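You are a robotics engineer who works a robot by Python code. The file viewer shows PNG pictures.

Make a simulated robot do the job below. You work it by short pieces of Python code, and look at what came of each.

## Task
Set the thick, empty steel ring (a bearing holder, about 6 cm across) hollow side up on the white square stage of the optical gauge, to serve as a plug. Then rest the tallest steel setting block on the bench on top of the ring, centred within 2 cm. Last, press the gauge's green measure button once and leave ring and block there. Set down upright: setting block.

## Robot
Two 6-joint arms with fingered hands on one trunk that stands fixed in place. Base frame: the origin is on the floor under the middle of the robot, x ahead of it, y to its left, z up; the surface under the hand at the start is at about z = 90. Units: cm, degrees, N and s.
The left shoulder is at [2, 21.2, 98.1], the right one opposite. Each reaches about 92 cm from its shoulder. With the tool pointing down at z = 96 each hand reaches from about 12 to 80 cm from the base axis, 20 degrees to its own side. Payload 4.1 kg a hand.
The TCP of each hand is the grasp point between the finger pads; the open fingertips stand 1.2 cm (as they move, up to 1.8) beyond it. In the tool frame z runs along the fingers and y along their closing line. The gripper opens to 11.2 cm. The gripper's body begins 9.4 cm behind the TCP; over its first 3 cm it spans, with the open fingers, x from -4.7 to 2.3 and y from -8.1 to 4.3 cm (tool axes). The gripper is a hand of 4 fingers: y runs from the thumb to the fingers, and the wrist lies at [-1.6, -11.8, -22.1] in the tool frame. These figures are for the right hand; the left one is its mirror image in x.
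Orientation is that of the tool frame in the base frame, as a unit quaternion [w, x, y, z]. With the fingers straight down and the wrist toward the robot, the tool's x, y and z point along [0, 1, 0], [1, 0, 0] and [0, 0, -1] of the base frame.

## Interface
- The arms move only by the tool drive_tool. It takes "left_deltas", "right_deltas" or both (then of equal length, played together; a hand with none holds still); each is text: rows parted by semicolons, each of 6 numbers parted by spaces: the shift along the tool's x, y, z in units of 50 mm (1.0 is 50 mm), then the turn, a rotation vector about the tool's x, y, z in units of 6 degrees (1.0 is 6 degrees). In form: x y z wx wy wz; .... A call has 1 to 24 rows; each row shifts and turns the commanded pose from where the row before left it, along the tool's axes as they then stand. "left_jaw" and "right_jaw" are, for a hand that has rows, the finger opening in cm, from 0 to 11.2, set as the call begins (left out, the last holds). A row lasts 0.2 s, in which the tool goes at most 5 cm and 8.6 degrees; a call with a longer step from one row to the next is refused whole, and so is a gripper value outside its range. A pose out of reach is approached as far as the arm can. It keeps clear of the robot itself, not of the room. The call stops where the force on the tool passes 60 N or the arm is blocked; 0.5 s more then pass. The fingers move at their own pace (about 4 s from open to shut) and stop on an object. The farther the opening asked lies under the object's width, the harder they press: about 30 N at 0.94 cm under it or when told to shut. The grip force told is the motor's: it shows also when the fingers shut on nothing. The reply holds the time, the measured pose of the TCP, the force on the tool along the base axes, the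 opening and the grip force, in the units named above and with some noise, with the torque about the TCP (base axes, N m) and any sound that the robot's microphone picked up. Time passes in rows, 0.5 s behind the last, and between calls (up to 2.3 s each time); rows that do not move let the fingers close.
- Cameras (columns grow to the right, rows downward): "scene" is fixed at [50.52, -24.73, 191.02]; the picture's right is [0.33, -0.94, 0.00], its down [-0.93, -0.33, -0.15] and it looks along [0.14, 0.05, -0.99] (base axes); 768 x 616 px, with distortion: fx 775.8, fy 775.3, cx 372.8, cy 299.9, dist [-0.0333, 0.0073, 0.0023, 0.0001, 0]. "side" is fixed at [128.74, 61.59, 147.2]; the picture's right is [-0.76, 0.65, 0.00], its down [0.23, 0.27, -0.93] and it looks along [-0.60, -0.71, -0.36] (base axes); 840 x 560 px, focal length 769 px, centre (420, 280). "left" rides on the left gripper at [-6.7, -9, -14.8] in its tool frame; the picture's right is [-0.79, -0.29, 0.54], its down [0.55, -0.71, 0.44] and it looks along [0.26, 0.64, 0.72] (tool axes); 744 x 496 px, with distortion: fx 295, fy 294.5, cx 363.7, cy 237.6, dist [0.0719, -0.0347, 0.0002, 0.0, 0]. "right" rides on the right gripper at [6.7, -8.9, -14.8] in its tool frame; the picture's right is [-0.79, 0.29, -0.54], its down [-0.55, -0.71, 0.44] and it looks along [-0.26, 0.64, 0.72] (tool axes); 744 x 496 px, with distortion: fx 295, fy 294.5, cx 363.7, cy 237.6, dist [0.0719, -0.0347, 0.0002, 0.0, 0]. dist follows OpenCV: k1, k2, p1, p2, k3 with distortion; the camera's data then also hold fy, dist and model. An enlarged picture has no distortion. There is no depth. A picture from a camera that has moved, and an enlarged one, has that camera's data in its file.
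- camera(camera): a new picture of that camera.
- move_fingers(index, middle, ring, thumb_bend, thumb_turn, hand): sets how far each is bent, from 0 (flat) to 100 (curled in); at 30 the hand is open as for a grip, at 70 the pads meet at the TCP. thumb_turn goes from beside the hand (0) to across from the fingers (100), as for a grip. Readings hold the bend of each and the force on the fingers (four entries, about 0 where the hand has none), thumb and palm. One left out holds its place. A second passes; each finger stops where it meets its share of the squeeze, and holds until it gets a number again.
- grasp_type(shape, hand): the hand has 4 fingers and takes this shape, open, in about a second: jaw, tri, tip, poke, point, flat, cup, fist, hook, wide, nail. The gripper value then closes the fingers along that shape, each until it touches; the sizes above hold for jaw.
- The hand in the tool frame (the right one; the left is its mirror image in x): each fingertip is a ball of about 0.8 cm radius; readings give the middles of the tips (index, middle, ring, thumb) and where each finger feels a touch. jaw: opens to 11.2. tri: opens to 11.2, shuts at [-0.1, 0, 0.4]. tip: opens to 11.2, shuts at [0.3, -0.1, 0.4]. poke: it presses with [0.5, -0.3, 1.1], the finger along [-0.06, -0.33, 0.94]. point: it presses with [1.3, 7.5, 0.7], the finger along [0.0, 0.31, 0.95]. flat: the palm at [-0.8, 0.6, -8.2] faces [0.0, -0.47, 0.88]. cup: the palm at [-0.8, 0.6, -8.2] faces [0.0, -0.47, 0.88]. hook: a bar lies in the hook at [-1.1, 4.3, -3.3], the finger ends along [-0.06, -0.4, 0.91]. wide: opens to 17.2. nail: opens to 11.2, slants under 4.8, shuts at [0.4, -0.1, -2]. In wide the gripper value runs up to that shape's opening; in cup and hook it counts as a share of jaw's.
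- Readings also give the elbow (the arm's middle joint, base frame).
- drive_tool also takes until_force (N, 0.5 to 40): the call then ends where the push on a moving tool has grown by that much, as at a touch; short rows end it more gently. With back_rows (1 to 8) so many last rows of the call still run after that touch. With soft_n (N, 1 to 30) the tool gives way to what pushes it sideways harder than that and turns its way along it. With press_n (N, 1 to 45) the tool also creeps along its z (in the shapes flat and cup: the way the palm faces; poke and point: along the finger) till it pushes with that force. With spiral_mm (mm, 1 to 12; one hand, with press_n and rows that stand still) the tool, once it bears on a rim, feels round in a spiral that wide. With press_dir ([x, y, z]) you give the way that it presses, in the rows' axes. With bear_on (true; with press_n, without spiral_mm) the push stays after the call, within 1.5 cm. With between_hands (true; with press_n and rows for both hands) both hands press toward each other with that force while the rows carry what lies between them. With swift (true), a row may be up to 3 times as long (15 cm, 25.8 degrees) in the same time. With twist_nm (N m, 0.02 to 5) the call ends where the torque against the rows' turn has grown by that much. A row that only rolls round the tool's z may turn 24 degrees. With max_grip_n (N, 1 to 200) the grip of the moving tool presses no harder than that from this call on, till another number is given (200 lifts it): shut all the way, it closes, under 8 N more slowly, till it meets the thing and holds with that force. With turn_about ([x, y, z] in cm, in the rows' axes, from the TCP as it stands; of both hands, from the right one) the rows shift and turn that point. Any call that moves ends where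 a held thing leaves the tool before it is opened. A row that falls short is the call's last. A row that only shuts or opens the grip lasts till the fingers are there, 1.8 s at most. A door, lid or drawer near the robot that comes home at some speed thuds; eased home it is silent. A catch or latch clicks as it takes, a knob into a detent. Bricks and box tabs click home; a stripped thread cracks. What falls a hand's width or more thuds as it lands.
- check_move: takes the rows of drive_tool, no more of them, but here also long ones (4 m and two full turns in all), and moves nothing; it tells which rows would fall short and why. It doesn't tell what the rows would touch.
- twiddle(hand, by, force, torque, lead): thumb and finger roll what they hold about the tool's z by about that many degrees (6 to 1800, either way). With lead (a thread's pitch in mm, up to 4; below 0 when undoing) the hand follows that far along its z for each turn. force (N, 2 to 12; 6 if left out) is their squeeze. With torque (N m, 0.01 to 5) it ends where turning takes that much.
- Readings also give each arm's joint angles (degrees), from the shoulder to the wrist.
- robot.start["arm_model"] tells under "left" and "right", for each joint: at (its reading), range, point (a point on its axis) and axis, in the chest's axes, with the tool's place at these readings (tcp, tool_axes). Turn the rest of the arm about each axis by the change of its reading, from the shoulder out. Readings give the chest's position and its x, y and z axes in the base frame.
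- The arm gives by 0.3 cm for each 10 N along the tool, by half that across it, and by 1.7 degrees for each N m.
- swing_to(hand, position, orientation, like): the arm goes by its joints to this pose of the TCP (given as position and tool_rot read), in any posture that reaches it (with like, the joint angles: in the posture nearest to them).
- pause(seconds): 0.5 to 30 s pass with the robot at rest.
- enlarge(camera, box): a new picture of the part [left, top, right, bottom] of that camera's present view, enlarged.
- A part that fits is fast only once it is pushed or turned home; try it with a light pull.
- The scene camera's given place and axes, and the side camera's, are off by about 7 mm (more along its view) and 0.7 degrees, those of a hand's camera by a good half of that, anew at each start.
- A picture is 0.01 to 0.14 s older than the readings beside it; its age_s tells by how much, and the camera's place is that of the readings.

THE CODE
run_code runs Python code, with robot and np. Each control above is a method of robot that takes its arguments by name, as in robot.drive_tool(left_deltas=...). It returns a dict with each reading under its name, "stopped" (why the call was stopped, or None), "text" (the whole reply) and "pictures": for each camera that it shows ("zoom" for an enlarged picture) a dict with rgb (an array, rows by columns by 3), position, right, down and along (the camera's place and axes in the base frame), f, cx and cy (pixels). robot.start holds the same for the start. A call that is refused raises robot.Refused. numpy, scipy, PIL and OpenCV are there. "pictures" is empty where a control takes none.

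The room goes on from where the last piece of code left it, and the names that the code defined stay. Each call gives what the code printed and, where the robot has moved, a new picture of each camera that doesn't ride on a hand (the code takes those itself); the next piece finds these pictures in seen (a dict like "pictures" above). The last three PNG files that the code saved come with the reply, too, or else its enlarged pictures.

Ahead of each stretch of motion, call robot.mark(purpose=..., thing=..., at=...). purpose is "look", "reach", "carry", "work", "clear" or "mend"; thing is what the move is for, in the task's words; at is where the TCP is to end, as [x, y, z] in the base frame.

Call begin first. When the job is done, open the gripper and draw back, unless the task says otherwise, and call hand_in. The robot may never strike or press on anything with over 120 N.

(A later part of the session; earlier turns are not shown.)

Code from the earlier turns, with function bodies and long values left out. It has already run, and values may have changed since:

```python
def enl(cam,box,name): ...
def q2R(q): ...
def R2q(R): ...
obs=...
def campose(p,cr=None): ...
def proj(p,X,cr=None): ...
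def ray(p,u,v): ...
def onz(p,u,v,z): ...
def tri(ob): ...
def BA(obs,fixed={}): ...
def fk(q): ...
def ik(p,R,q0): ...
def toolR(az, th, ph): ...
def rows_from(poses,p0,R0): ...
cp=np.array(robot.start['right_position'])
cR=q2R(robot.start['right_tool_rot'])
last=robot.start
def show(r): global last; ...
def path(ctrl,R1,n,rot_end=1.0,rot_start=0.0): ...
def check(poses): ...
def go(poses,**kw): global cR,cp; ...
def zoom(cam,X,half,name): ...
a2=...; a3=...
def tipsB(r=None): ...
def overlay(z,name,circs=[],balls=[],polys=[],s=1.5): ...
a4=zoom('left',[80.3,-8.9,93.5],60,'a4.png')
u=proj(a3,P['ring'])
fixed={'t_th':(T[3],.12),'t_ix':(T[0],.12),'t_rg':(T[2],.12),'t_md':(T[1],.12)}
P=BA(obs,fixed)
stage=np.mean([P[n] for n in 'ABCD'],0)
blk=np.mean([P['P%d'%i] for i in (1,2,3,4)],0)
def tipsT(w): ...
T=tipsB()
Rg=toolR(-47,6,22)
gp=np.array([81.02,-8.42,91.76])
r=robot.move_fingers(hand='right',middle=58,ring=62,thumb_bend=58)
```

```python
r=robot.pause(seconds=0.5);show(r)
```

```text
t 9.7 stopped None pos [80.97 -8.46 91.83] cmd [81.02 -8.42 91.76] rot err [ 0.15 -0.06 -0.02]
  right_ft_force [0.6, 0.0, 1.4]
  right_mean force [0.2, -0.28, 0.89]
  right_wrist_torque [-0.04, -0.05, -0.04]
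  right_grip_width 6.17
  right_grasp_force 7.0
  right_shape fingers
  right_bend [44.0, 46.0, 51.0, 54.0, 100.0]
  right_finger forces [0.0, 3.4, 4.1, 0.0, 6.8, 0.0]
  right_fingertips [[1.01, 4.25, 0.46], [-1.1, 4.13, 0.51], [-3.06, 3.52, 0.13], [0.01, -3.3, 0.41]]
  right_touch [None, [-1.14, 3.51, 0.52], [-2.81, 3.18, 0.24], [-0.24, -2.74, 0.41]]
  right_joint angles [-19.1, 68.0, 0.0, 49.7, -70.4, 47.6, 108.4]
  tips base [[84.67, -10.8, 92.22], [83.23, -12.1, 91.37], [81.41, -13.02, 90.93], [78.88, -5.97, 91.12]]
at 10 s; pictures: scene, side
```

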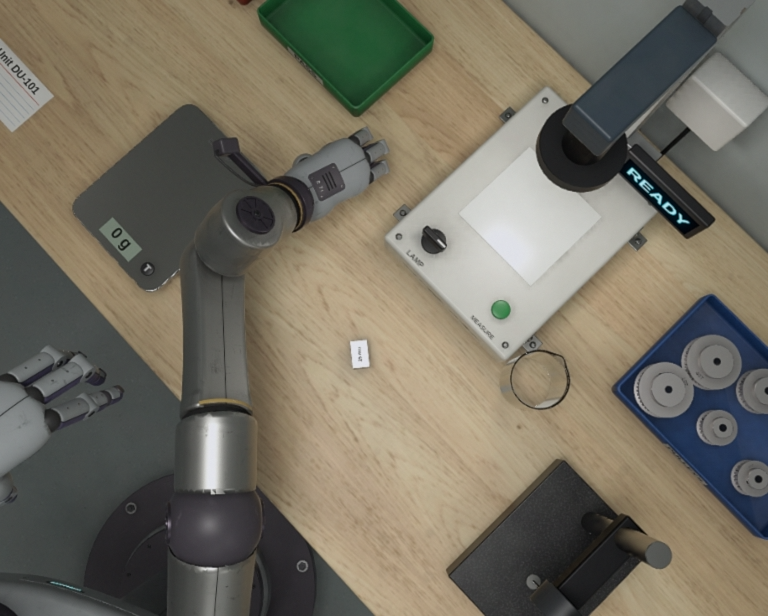

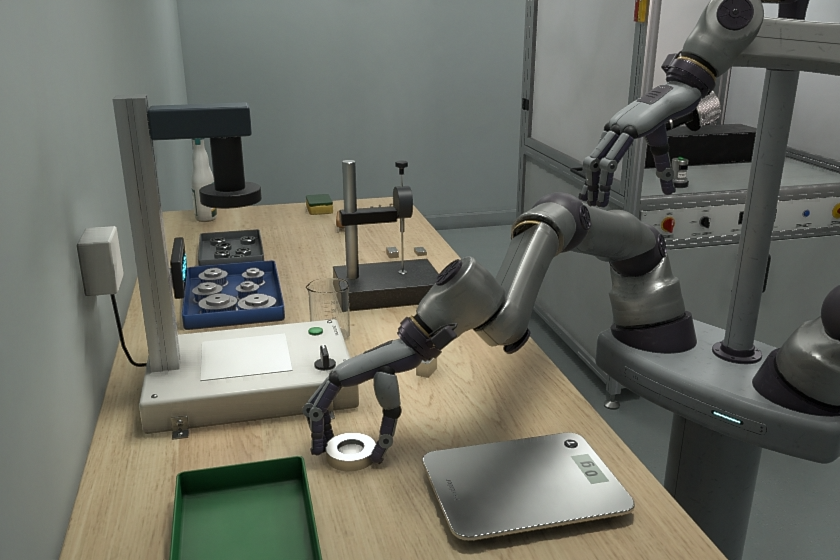

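```python
r=robot.move_fingers(hand='right',middle=68,ring=70,thumb_bend=70);show(r)
b1=zoom('side',[80.3,-9,92],70,'b1.png');b2=zoom('right',[80.3,-9,92],150,'b2.png')
rc=onz(b1,401,296,P['ring'][2]);print(rc)
overlay(b2,'o2.png',[(rc,3.19),(rc,1.8)],tipsB())
off=rc-np.array(last['right_position']);print(off)
for az,th,ph in [(-47,6,22),(-45,6,22),(-45,6.5,22.5),(-45,7,23)]:
    for dz in (0,1.5):
        p=np.r_[stage[:2]-off[:2],91.8+5.17+dz];print(az,th,ph,dz,p,robot.check_move(right_deltas=rows_from([(p,toolR(az,th,ph))],cp,cR))['text'][:90].split('\n')[0])
```

```text
t 10.5 stopped None pos [80.95 -8.34 91.98] cmd [81.02 -8.42 91.76] rot err [ 0.21 -0.27  0.08]
  right_ft_force [0.2, -1.0, 1.9]
  right_mean force [-0.57, -0.27, 1.86]
  right_wrist_torque [-0.05, 0.0, 0.03]
  right_grip_width 6.13
  right_grasp_force 10.7
  right_shape fingers
  right_bend [44.0, 46.0, 51.0, 60.0, 100.0]
  right_finger forces [0.1, 5.3, 5.3, 0.0, 10.3, 0.0]
  right_fingertips [[1.01, 4.25, 0.46], [-1.09, 3.99, 0.61], [-3.07, 3.37, 0.23], [0.04, -3.35, 0.53]]
  right_touch [None, [-1.16, 3.51, 0.51], [-2.79, 3.0, 0.38], [-0.19, -2.7, 0.47]]
  right_joint angles [-19.1, 67.8, 0.0, 49.7, -70.2, 47.6, 108.3]
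  tips base [[84.65, -10.68, 92.39], [83.16, -11.84, 91.43], [81.32, -12.77, 90.96], [78.88, -5.78, 91.16]]
[80.55 -9.45 91.57]
[-0.4  -1.11 -0.41]
-47 6 22 0 [ 81.72 -34.22  96.97] every row is in reach
-47 6 22 1.5 [ 81.72 -34.22  98.47] every row is in reach
-45 6 22 0 [ 81.72 -34.22  96.97] every row is in reach
-45 6 22 1.5 [ 81.72 -34.22  98.47] every row is in reach
-45 6.5 22.5 0 [ 81.72 -34.22  96.97] every row is in reach
-45 6.5 22.5 1.5 [ 81.72 -34.22  98.47] every row is in reach
-45 7 23 0 [ 81.72 -34.22  96.97] every row is in reach
-45 7 23 1.5 [ 81.72 -34.22  98.47] every row is in reach
at 11 s; pictures: scene, side, b1.png, b2.png, o2.png
```

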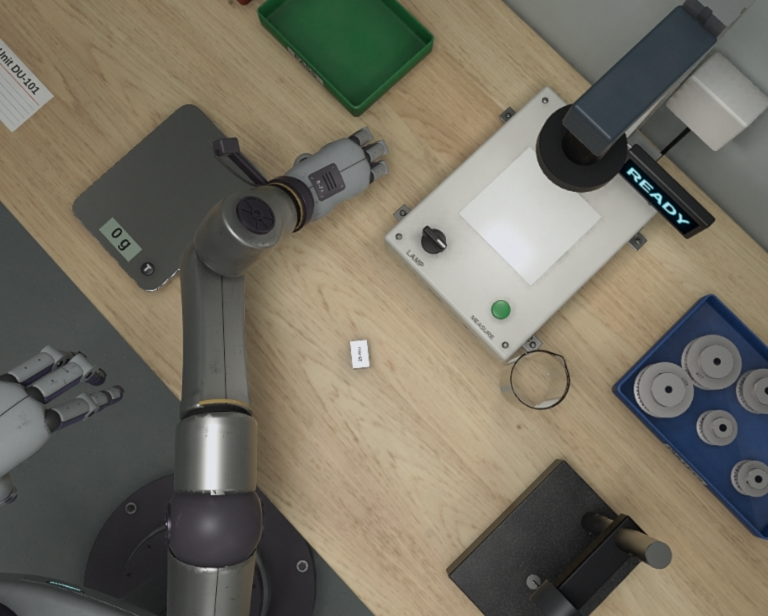

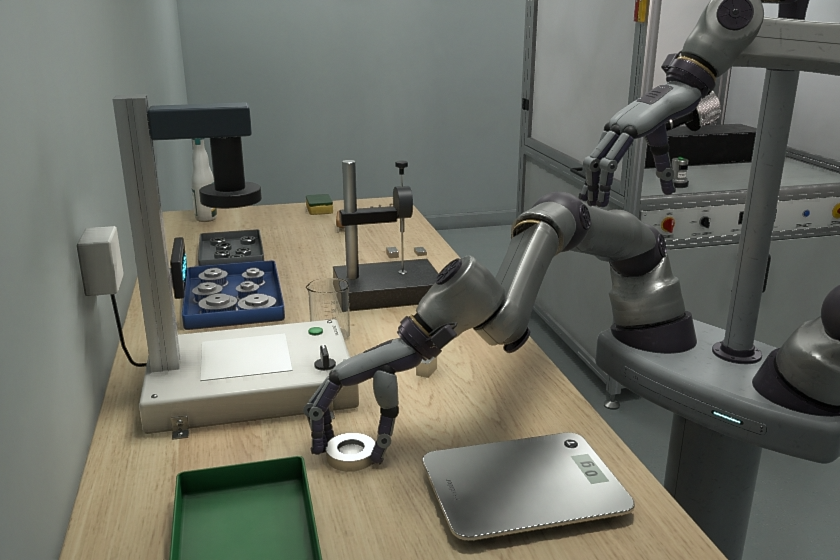

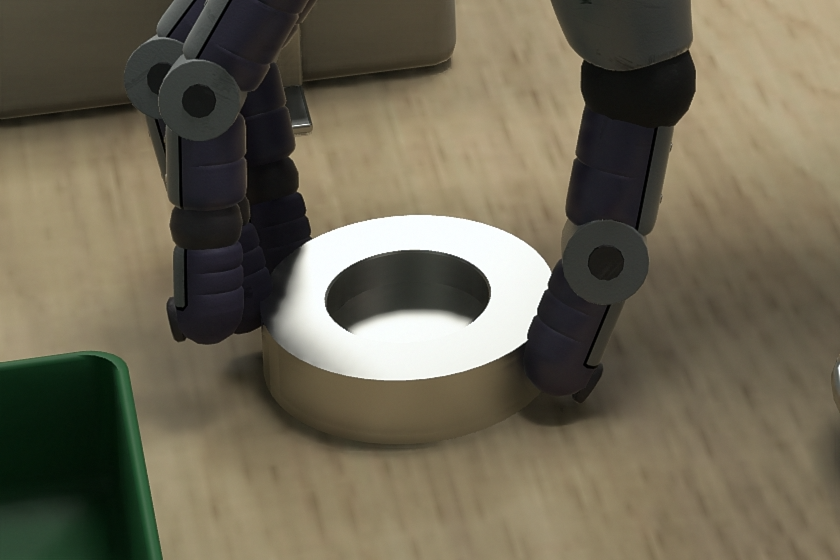

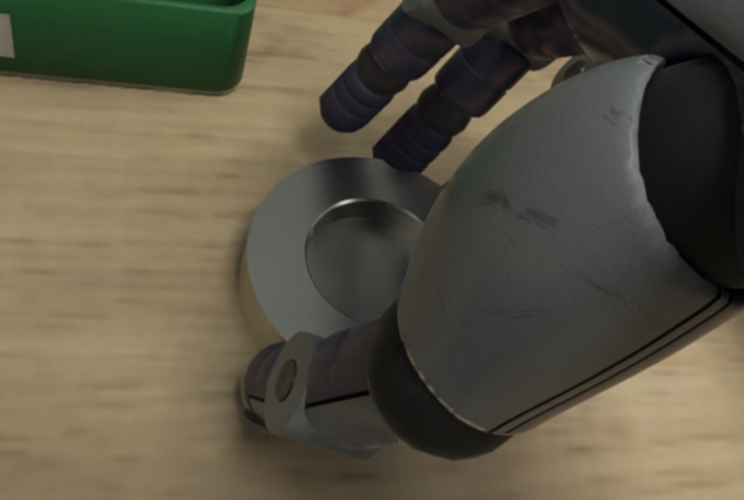

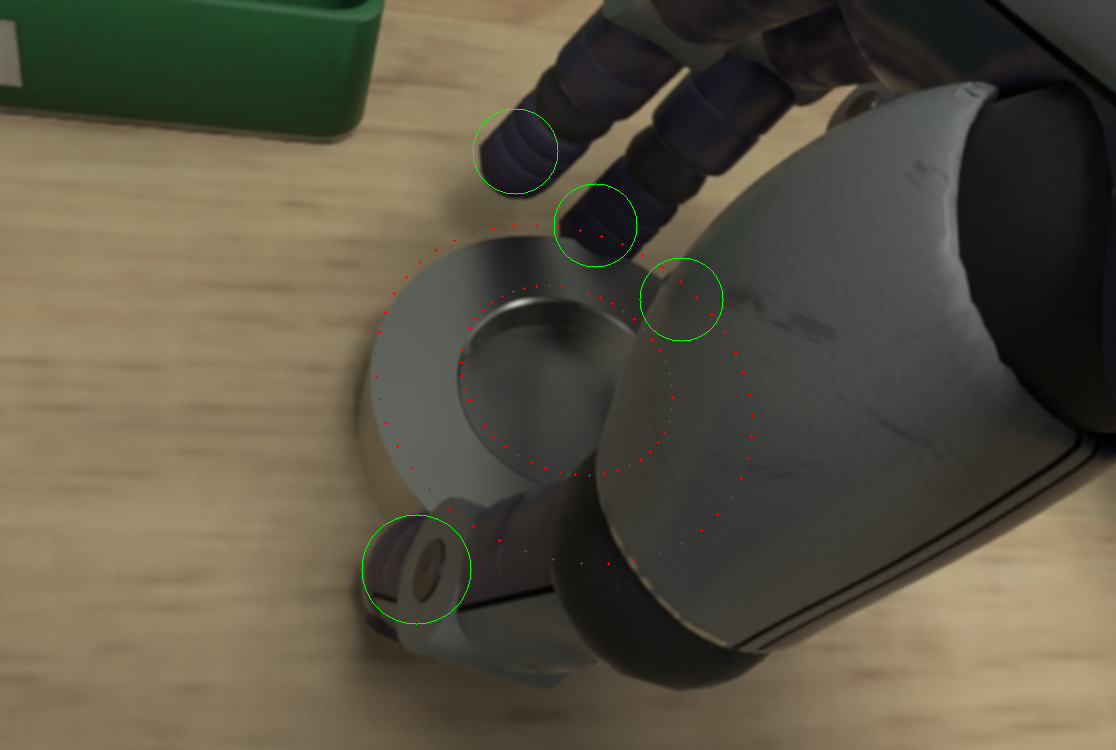

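```python
rc=onz(b1,408,296,P['ring'][2]);off=rc-np.array(last['right_position']);print(off)
over=np.r_[stage[:2]-off[:2]-[0.1,0],98.2]
robot.mark(purpose='carry',thing='steel ring',at=[float(over[0]),float(over[1]),97.2])
r=go(path([[81.0,-8.42,97],[81.2,-9.5,98.6]],Rg,7))
if r['right_grasp_force']>7 and not r['stopped'] and r['right_ft_force'][2]<-1.2:
    ps=path([[82.3,-16,101.0],[82.4,-27,99.6],over],toolR(-46,6.3,22.2),16)
    if check(ps): r=go(ps)
c1=zoom('side',cp+[-.5,-1,0],60,'c1.png');c2=zoom('right',cp+[-.5,-1,0],170,'c2.png')
```

```text
[-0.51 -1.01 -0.41]
t 12.5 stopped None pos [80.9  -9.54 98.45] cmd [81.2 -9.5 98.6] rot err [ 0.44 -0.18  0.02]
  right_ft_force [-0.2, -0.4, -1.2]
  right_wrist_torque [0.02, 0.01, 0.02]
  right_grip_width 6.13
  right_grasp_force 10.4
  right_shape fingers
  right_bend [44.0, 46.0, 51.0, 60.0, 100.0]
  right_finger forces [0.1, 5.3, 5.2, 0.0, 10.2, 0.0]
  right_fingertips [[1.01, 4.25, 0.46], [-1.09, 3.99, 0.61], [-3.07, 3.37, 0.23], [0.04, -3.35, 0.53]]
  right_touch [None, [-1.03, 3.49, 0.65], [-2.77, 2.96, 0.32], [-0.22, -2.72, 0.54]]
  right_joint angles [-21.2, 70.5, 0.0, 30.0, -58.1, 56.9, 89.9]
  right joints allow a turn about the tool's z of [0.0, -10.0]
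  tips base [[84.6, -11.88, 98.84], [83.11, -13.04, 97.88], [81.27, -13.97, 97.41], [78.84, -6.97, 97.64]]
at 13 s; pictures: scene, side, c1.png, c2.png
```

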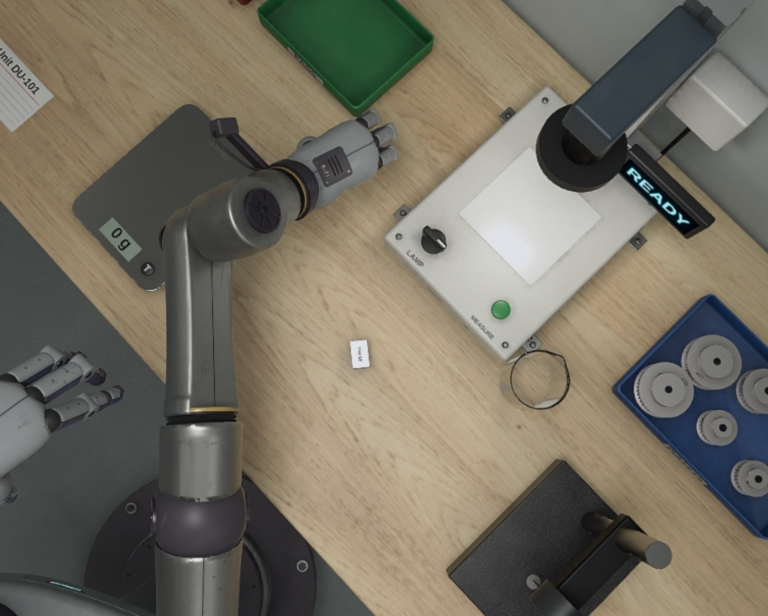

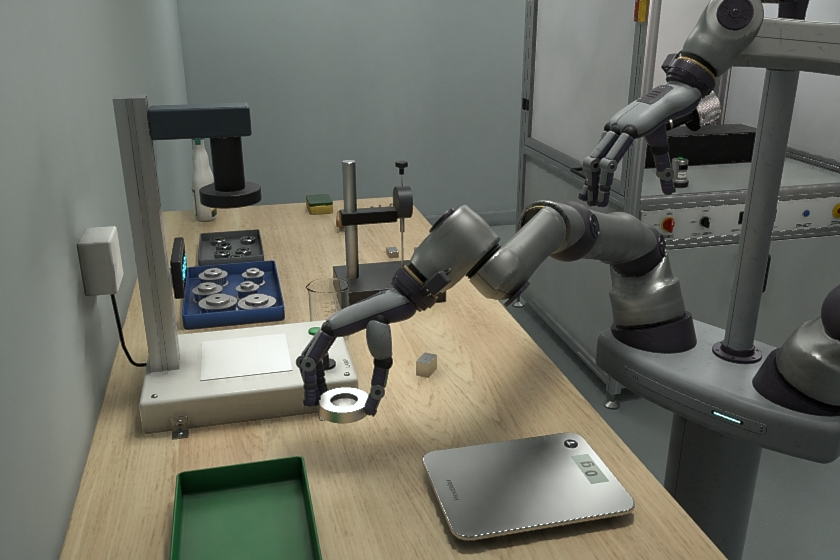

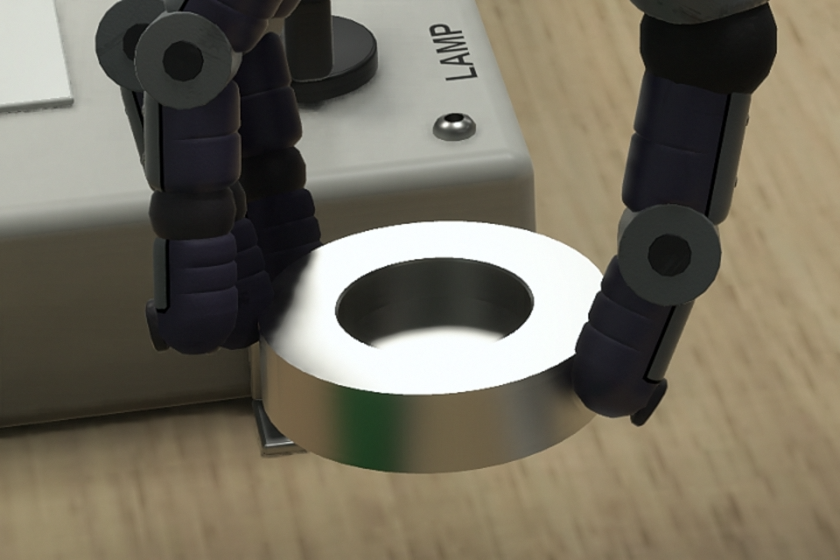

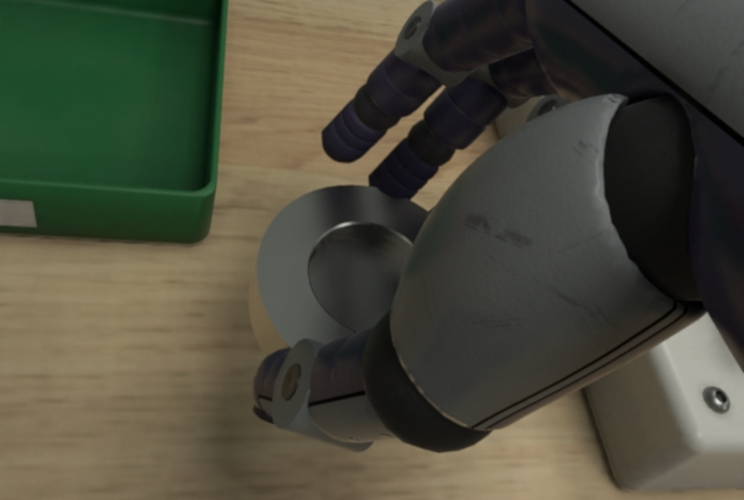

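```python
over=np.r_[stage[:2]-off[:2],98.3]
Rp=toolR(-45,6.4,22.4)
ps=path([[82.0,-15,101.2],[82.3,-27,99.8],over],Rp,16)
print([ (p.round(1).tolist(),ik(p,R,last['right_joint angles'])[0][3].round()) for p,R in ps])
if check(ps):
    robot.mark(purpose='carry',thing='steel ring',at=over.tolist())
    r=go(ps)
    c1=zoom('side',stage+[0,0,2],70,'c1.png');c2=zoom('right',stage,200,'c2.png');c3=zoom('left',stage,70,'c3.png')
```

```text
[([81.3, -10.0, 98.8], np.float64(24.0)), ([81.4, -10.8, 99.1], np.float64(24.0)), ([81.5, -12.0, 99.4], np.float64(24.0)), ([81.6, -13.5, 99.7], np.float64(24.0)), ([81.7, -15.3, 99.9], np.float64(29.0)), ([81.9, -17.4, 100.0], np.float64(33.0)), ([81.9, -19.6, 100.0], np.float64(36.0)), ([82.0, -21.9, 100.0], np.float64(37.0)), ([82.0, -24.1, 99.8], np.float64(38.0)), ([82.1, -26.3, 99.6], np.float64(39.0)), ([82.0, -28.4, 99.3], np.float64(39.0)), ([82.0, -30.2, 99.0], np.float64(38.0)), ([82.0, -31.7, 98.8], np.float64(37.0)), ([81.9, -33.0, 98.6], np.float64(36.0)), ([81.9, -33.8, 98.4], np.float64(36.0)), ([81.8, -34.3, 98.3], np.float64(35.0))]
every row is in reach
right fingertips at the last pose, as now bent (base frame): [[85.6, -36.6, 98.6], [84.1, -37.8, 97.7], [82.3, -38.8, 97.2], [79.6, -31.9, 97.4]]
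t 12.8 stopped None pos [80.9  -9.55 98.46] cmd [ 81.83 -34.32  98.3 ] rot err [ 0.36  0.35 -2.05]
  right_ft_force [0.0, -0.8, -1.0]
  right_wrist_torque [-0.01, 0.01, -0.01]
  right_grip_width 6.13
  right_grasp_force 10.7
  right_shape fingers
  right_bend [44.0, 46.0, 51.0, 60.0, 100.0]
  right_finger forces [0.0, 5.3, 5.2, 0.1, 10.3, 0.0]
  right_fingertips [[1.01, 4.25, 0.46], [-1.09, 3.99, 0.61], [-3.07, 3.37, 0.23], [0.04, -3.35, 0.53]]
  right_touch [None, [-1.1, 3.51, 0.6], [-2.76, 3.05, 0.34], [-0.25, -2.65, 0.52]]
  right_joint angles [-21.2, 70.5, 0.0, 30.0, -58.1, 56.9, 89.9]
  right hand out of reach, approached as far as the arm can row 1 (row 1: the arm is stretched; short by 0.6 cm and 0.0 degrees)
  right joints allow a turn about the tool's z of [0.0, -50.0]
  tips base [[84.6, -11.89, 98.86], [83.11, -13.06, 97.9], [81.27, -13.98, 97.43], [78.84, -6.98, 97.64]]
at 13 s; pictures: scene, side, c1.png, c2.png, c3.png
```

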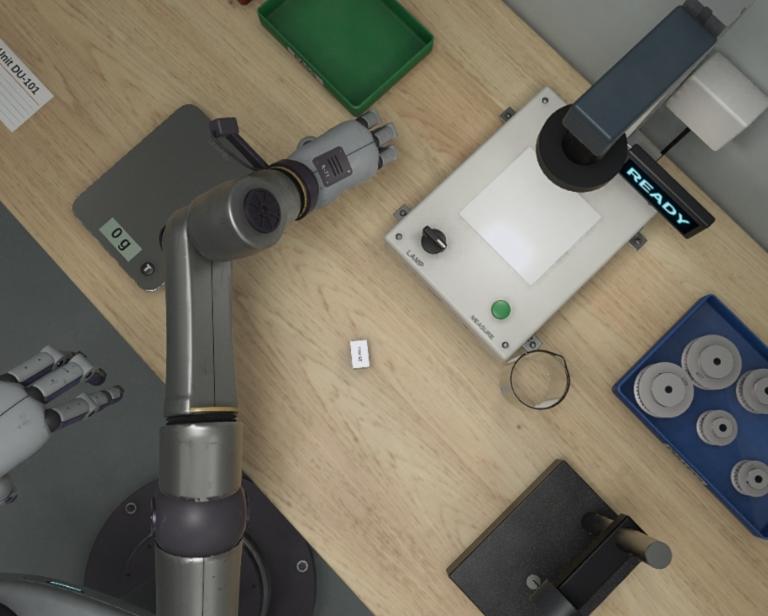

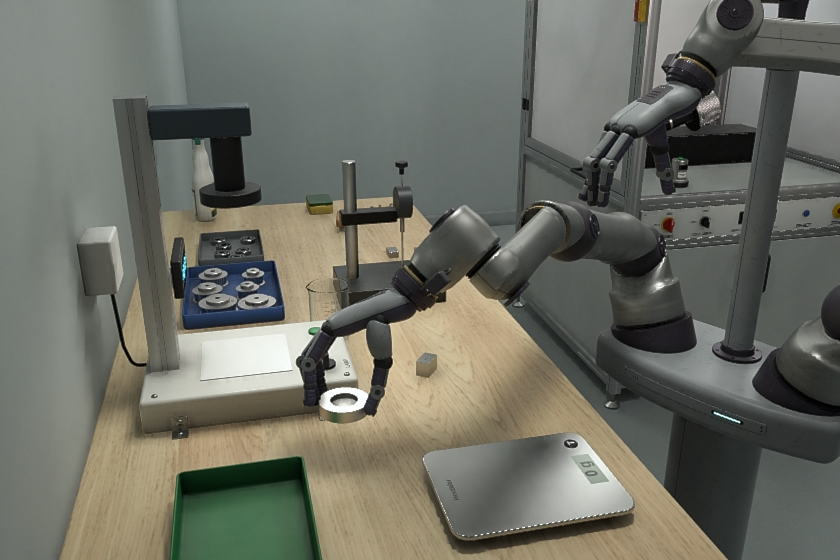

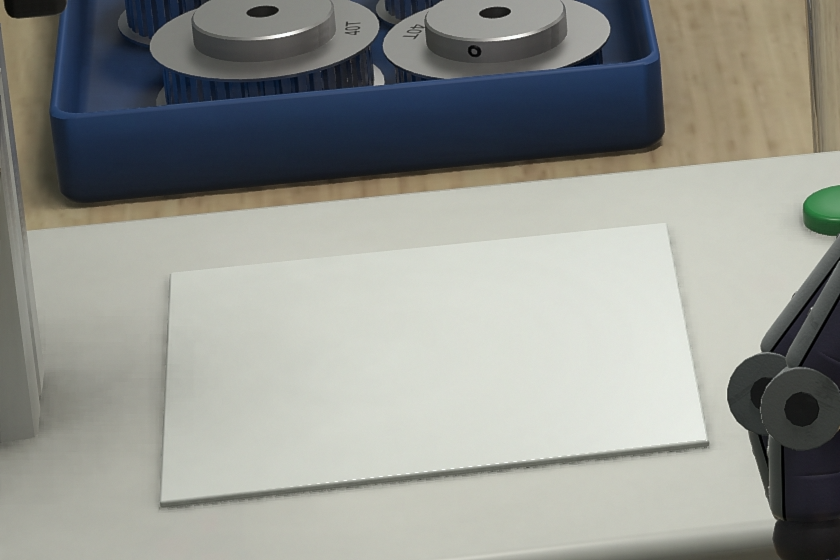

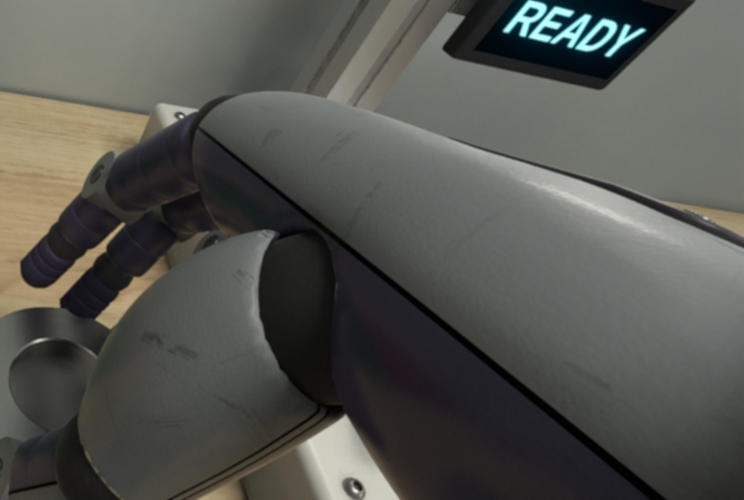

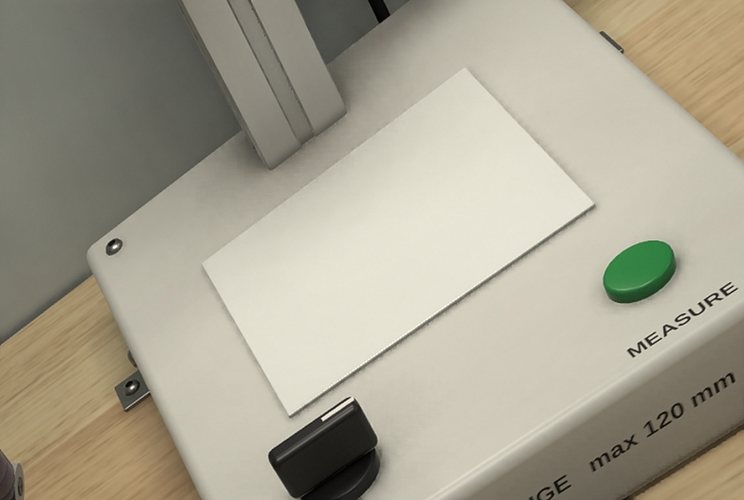

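```python
import re,json
def cmdpos():
    t=robot.check_move(right_deltas='0 0 0 0 0 0')['text']
    tp=np.array(json.loads(t.split('(base frame): ')[1].split('\n')[0]))
    return (tp-np.array(last['right_fingertips'])@cR.T).mean(0)
cR=Rg; cp=cmdpos(); print(cp)
def go(poses,**kw):
    global cp,cR,last
    r=robot.drive_tool(right_deltas=rows_from(poses,cp,cR),**kw); last=r
    if r['stopped'] or 'press_n' in kw or 'out of reach' in r['text']:
        cR=q2R(r['right_tool_rot']);cp=cmdpos()
    else: cp,cR=np.array(poses[-1][0],float),poses[-1][1]
    show(r);return r
Rp=toolR(-43,6.5,22.5)
ps=path([[80.6,-15,100.6],[82.4,-25,99.8],over],Rp,15,rot_end=0.3)
el=[ik(p,R,last['right_joint angles'])[0][3].round() for p,R in ps]
print([p.round(1).tolist() for p,R in ps],np.array(el))
if min(el)>=31 and check(ps):
    robot.mark(purpose='carry',thing='steel ring',at=over.tolist())
    r=go(ps)
    c1=zoom('side',stage+[0,0,2],70,'c1.png');c2=zoom('right',stage,200,'c2.png');c3=zoom('left',stage,70,'c3.png')
```

```text
[80.98 -9.54 98.52]
[[80.9, -10.1, 98.7], [80.9, -11.0, 99.0], [80.9, -12.4, 99.3], [81.0, -14.1, 99.5], [81.1, -16.1, 99.7], [81.3, -18.3, 99.8], [81.5, -20.7, 99.7], [81.7, -23.1, 99.6], [81.8, -25.5, 99.4], [81.9, -27.7, 99.2], [81.9, -29.7, 99.0], [81.9, -31.4, 98.7], [81.9, -32.8, 98.5], [81.9, -33.8, 98.4], [81.8, -34.3, 98.3]] [34. 38. 41. 44. 47. 47. 47. 46. 45. 43. 41. 39. 37. 36. 35.]
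every row is in reach
right fingertips at the last pose, as now bent (base frame): [[85.7, -36.4, 98.6], [84.3, -37.6, 97.6], [82.5, -38.7, 97.2], [79.6, -31.9, 97.3]]
t 16.2 stopped None pos [ 81.85 -34.22  98.19] cmd [ 81.83 -34.32  98.3 ] rot err [ 0.43 -0.09  0.14]
  right_ft_force [0.0, 0.1, -1.4]
  right_wrist_torque [-0.01, -0.01, 0.04]
  right_grip_width 6.13
  right_grasp_force 10.5
  right_shape fingers
  right_bend [44.0, 46.0, 51.0, 60.0, 100.0]
  right_finger forces [0.0, 5.3, 5.2, 0.1, 10.3, 0.0]
  right_fingertips [[1.01, 4.25, 0.46], [-1.09, 3.99, 0.61], [-3.07, 3.37, 0.23], [0.04, -3.35, 0.53]]
  right_touch [None, [-1.13, 3.45, 0.58], [-2.79, 3.01, 0.31], [-0.21, -2.73, 0.54]]
  right_joint angles [-0.5, 60.2, 0.0, 34.1, -42.8, 42.1, 62.2]
  right joints allow a turn about the tool's z of [0.0, -20.0]
  tips base [[85.7, -36.29, 98.62], [84.31, -37.56, 97.65], [82.55, -38.61, 97.16], [79.61, -31.81, 97.35]]
at 16 s; pictures: scene, side, c1.png, c2.png, c3.png
```

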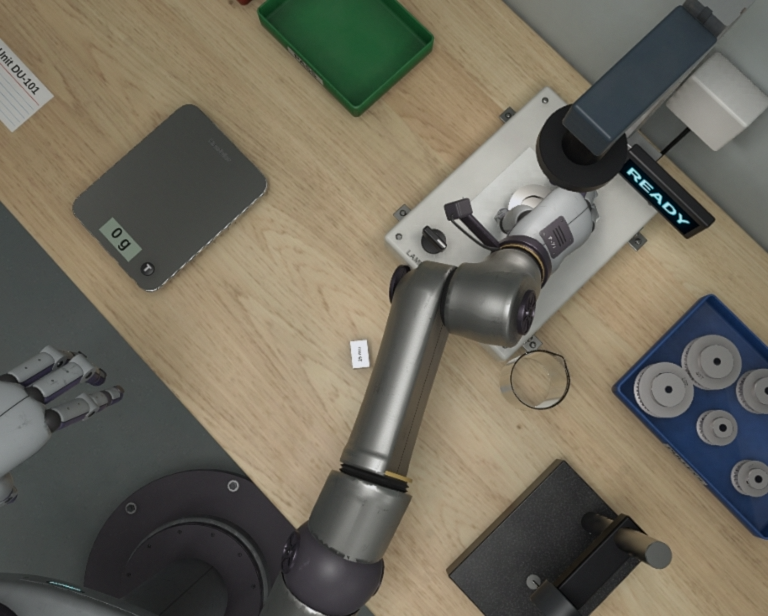

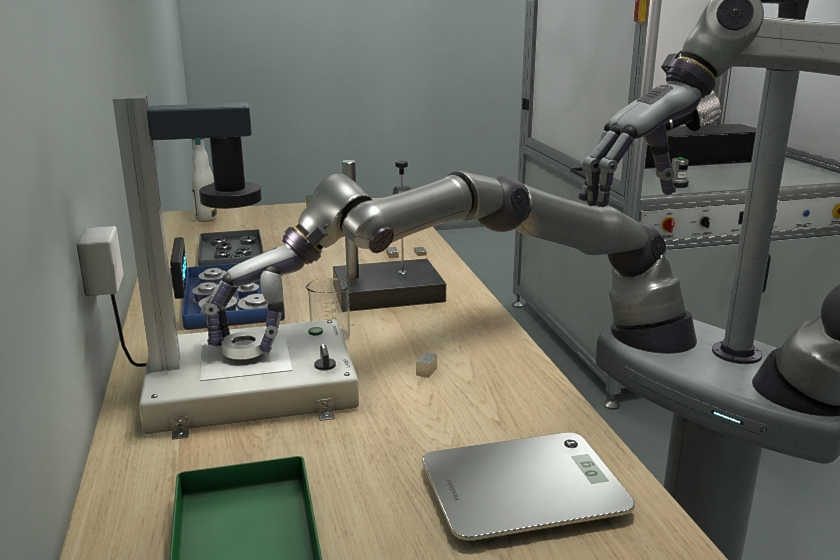

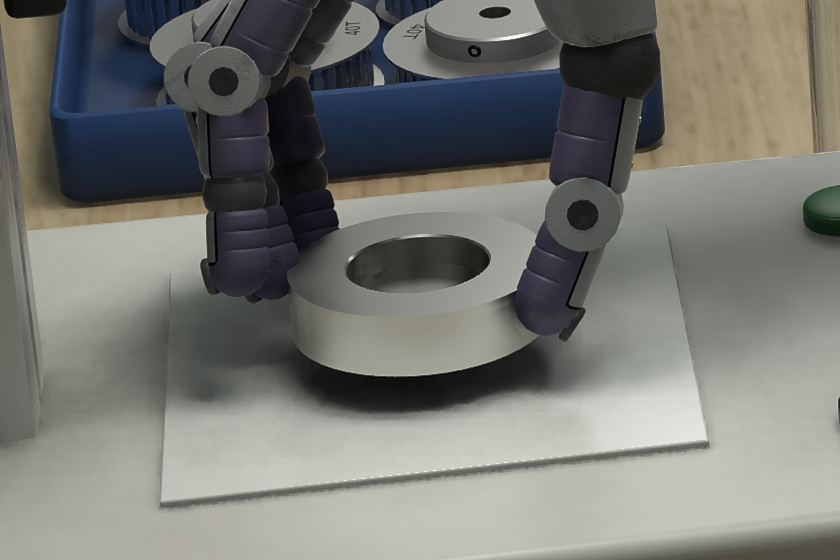

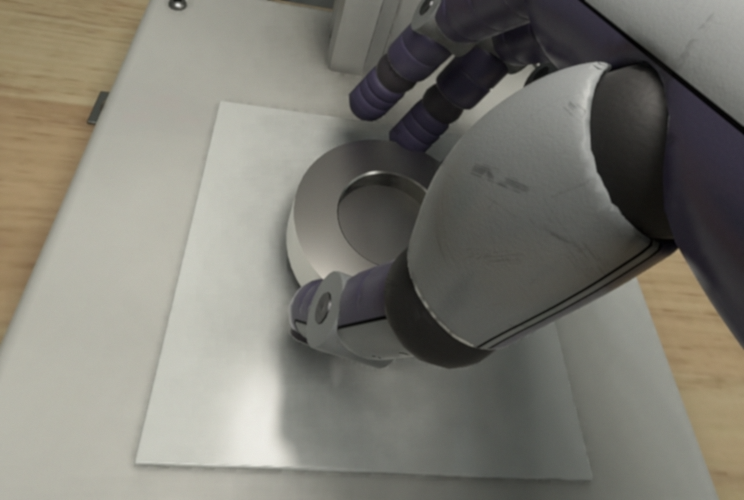

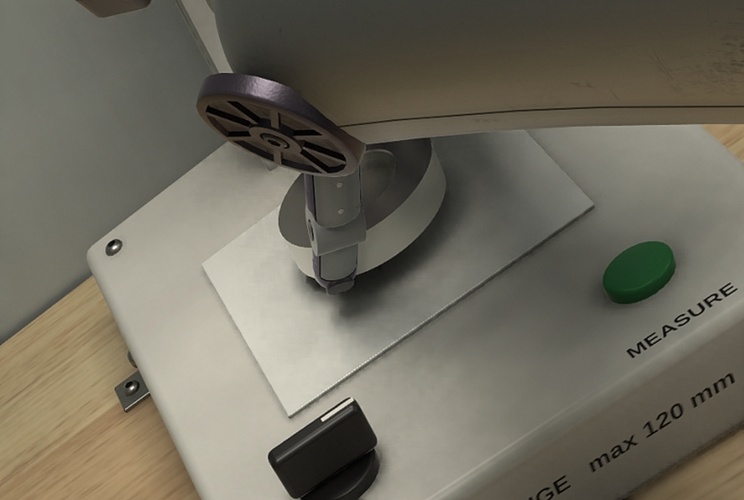

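```python
Rp=toolR(-43,6.1,22.1)
dn=np.array([81.8,-34.35,96.85])
robot.mark(purpose='carry',thing='steel ring',at=dn.tolist())
r=go(path([dn],Rp,6,rot_end=0.6),until_force=2.5)
c1=zoom('side',stage+[0,0,2],70,'c1.png')
```

```text
t 17.9 stopped stopped in row 6 (right hand): the force on the tool changed by as much as was asked; the commanded pose now lies on the row's line, as far along as the tool got pos [ 81.71 -34.37  97.1 ] cmd [ 81.81 -34.31  97.14] rot err [0. 0. 0.]
  right_ft_force [-1.3, 0.5, 0.8]
  right_wrist_torque [0.0, -0.01, 0.03]
  right_grip_width 6.11
  right_grasp_force 10.3
  right_shape fingers
  right_bend [44.0, 46.0, 51.0, 60.0, 100.0]
  right_finger forces [0.0, 5.3, 5.2, 0.0, 10.2, 0.1]
  right_fingertips [[1.01, 4.25, 0.46], [-1.09, 3.99, 0.61], [-3.07, 3.37, 0.23], [0.12, -3.3, 0.57]]
  right_touch [None, [-1.14, 3.57, 0.57], [-2.84, 3.02, 0.3], [-0.02, -2.7, 0.53]]
  right_joint angles [0.0, 59.2, 0.0, 38.5, -45.4, 39.2, 65.4]
  right joints allow a turn about the tool's z of [0.0, -20.0]
  stopped in row 6 (right hand) the force on the tool changed by as much as was asked; the commanded pose now lies on the row's line, as far along as the tool got
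  tips base [[85.56, -36.44, 97.54], [84.17, -37.71, 96.56], [82.41, -38.76, 96.08], [79.57, -31.93, 96.26]]
at 18 s; pictures: scene, side, c1.png
```

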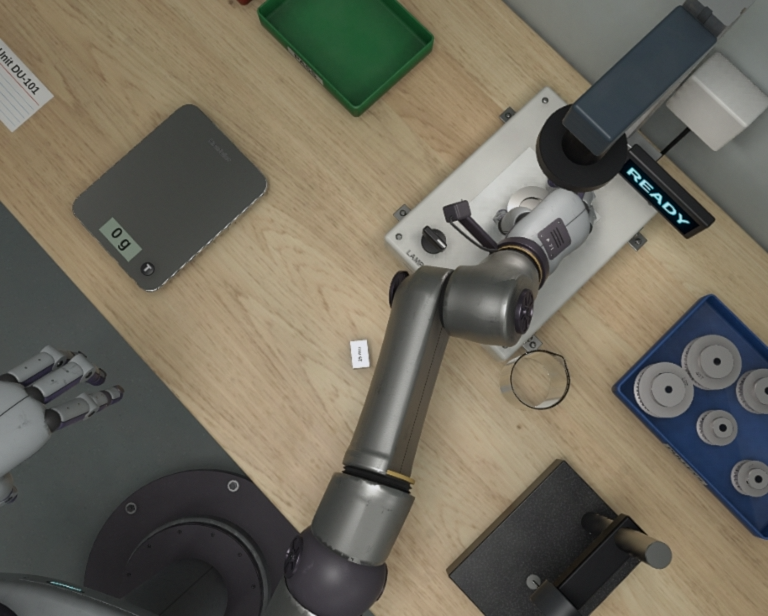

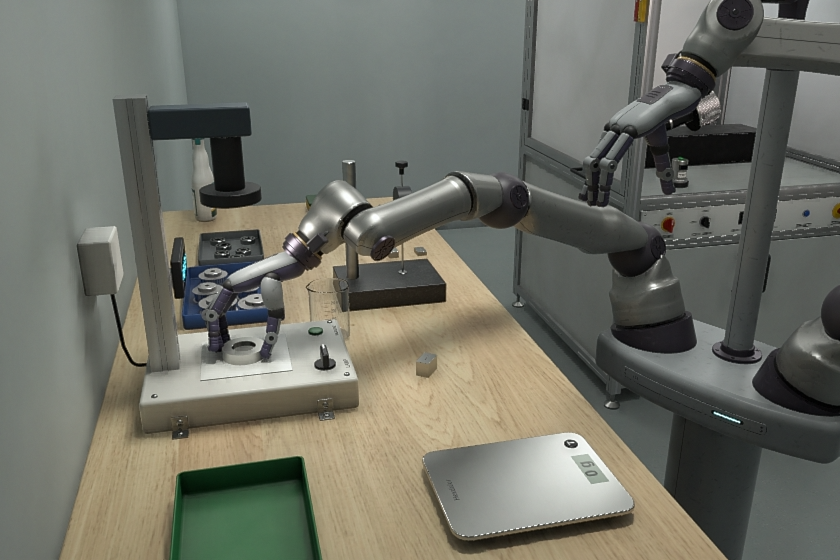

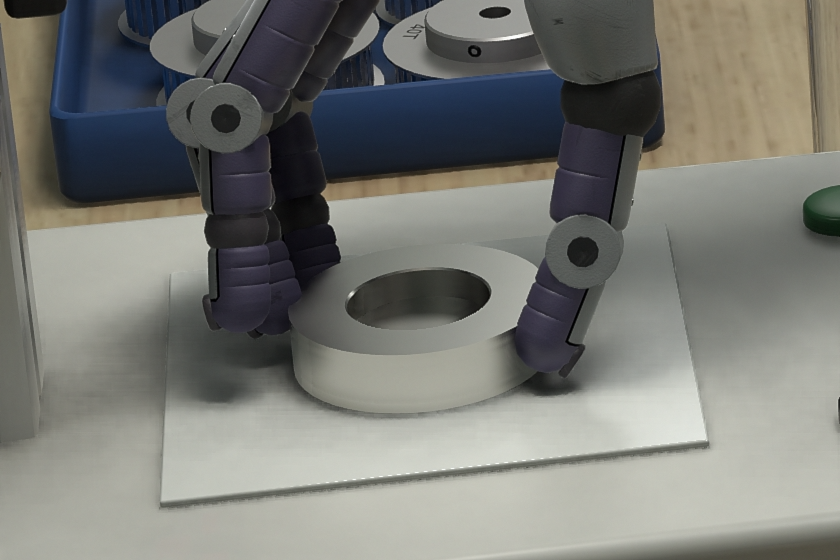

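```python
via=np.array([72.0,-29.5,103.0])
robot.mark(purpose='clear',thing='steel ring',at=via.tolist())
r=robot.move_fingers(hand='right',index=40,middle=39,ring=42,thumb_bend=42);show(r)
c1=zoom('side',stage+[0,0,2],70,'c1.png');c2=zoom('right',stage,200,'c2.png')
Rv=toolR(-50,6,27)
ps=path([[81.7,-34.3,101.8],[80.5,-33.8,103.6],via],Rv,12,rot_start=0.04,rot_end=0.6)
el=[ik(p,R,last['right_joint angles'])[0][3].round() for p,R in ps]
print([p.round(1).tolist() for p,R in ps],np.array(el))
tt=np.array(last['right_fingertips'])
for p,R in ps:
    t=tt@R.T+p;print(np.linalg.norm(t[:,:2]-stage[:2],axis=1),t[:,2])
check(ps)
```

```text
t 19.2 stopped None pos [ 81.83 -34.15  97.2 ] cmd [ 81.81 -34.31  97.14] rot err [-0.06  0.48 -0.11]
  right_ft_force [-0.3, 0.1, 1.7]
  right_mean force [-0.22, -0.07, 0.86]
  right_wrist_torque [0.1, 0.11, 0.02]
  right_grip_width 8.54
  right_grasp_force 0.5
  right_shape fingers
  right_bend [40.0, 39.0, 42.0, 39.0, 100.0]
  right_finger forces [0.1, 0.1, 0.1, 0.0, 1.7, 0.0]
  right_fingertips [[1.06, 4.95, 0.42], [-1.02, 5.11, 0.57], [-3.29, 4.68, 0.02], [-0.39, -5.05, 0.23]]
  right_touch [None, None, None, [-1.14, -5.32, 1.04]]
  right_joint angles [-0.3, 60.4, 0.0, 35.5, -43.9, 41.2, 63.4]
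  tips base [[86.21, -36.67, 97.74], [85.12, -38.21, 96.83], [83.26, -39.63, 96.43], [78.0, -30.95, 96.31]]
[[81.8, -34.3, 97.6], [81.7, -34.3, 98.4], [81.6, -34.2, 99.6], [81.1, -34.0, 100.9], [80.0, -33.5, 102.1], [78.5, -32.8, 102.7], [77.0, -32.0, 103.0], [75.5, -31.3, 103.1], [74.2, -30.6, 103.1], [73.1, -30.1, 103.1], [72.4, -29.7, 103.0], [72.0, -29.5, 103.0]] [39. 38. 38. 41. 50. 60. 69. 76. 81. 85. 87. 89.]
[5.07 4.84 4.86 5.39] [98.16 97.24 96.82 96.66]
[5.01 4.78 4.81 5.44] [98.99 98.06 97.63 97.49]
[4.8  4.59 4.67 5.62] [100.17  99.21  98.76  98.65]
[4.23 4.06 4.3  6.12] [101.53 100.55 100.06 100.  ]
[3.03 2.97 3.71 7.22] [102.68 101.68 101.16 101.15]
[1.37 1.79 3.51 8.76] [103.34 102.31 101.75 101.81]
[ 0.43  1.85  4.14 10.42] [103.63 102.58 101.99 102.1 ]
[ 2.07  3.01  5.19 12.03] [103.73 102.67 102.09 102.2 ]
[ 3.53  4.31  6.33 13.45] [103.73 102.67 102.09 102.2 ]
[ 4.71  5.42  7.33 14.61] [103.69 102.64 102.05 102.16]
[ 5.54  6.21  8.07 15.42] [103.65 102.6  102.01 102.12]
[ 5.99  6.64  8.47 15.86] [103.62 102.57 101.99 102.09]
every row is in reach
right fingertips at the last pose, as now bent (base frame): [[76.2, -32.5, 103.6], [74.8, -33.9, 102.6], [73.0, -35.0, 102.0], [68.7, -25.8, 102.1]]
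at 19 s; pictures: scene, side, c1.png, c2.png
```

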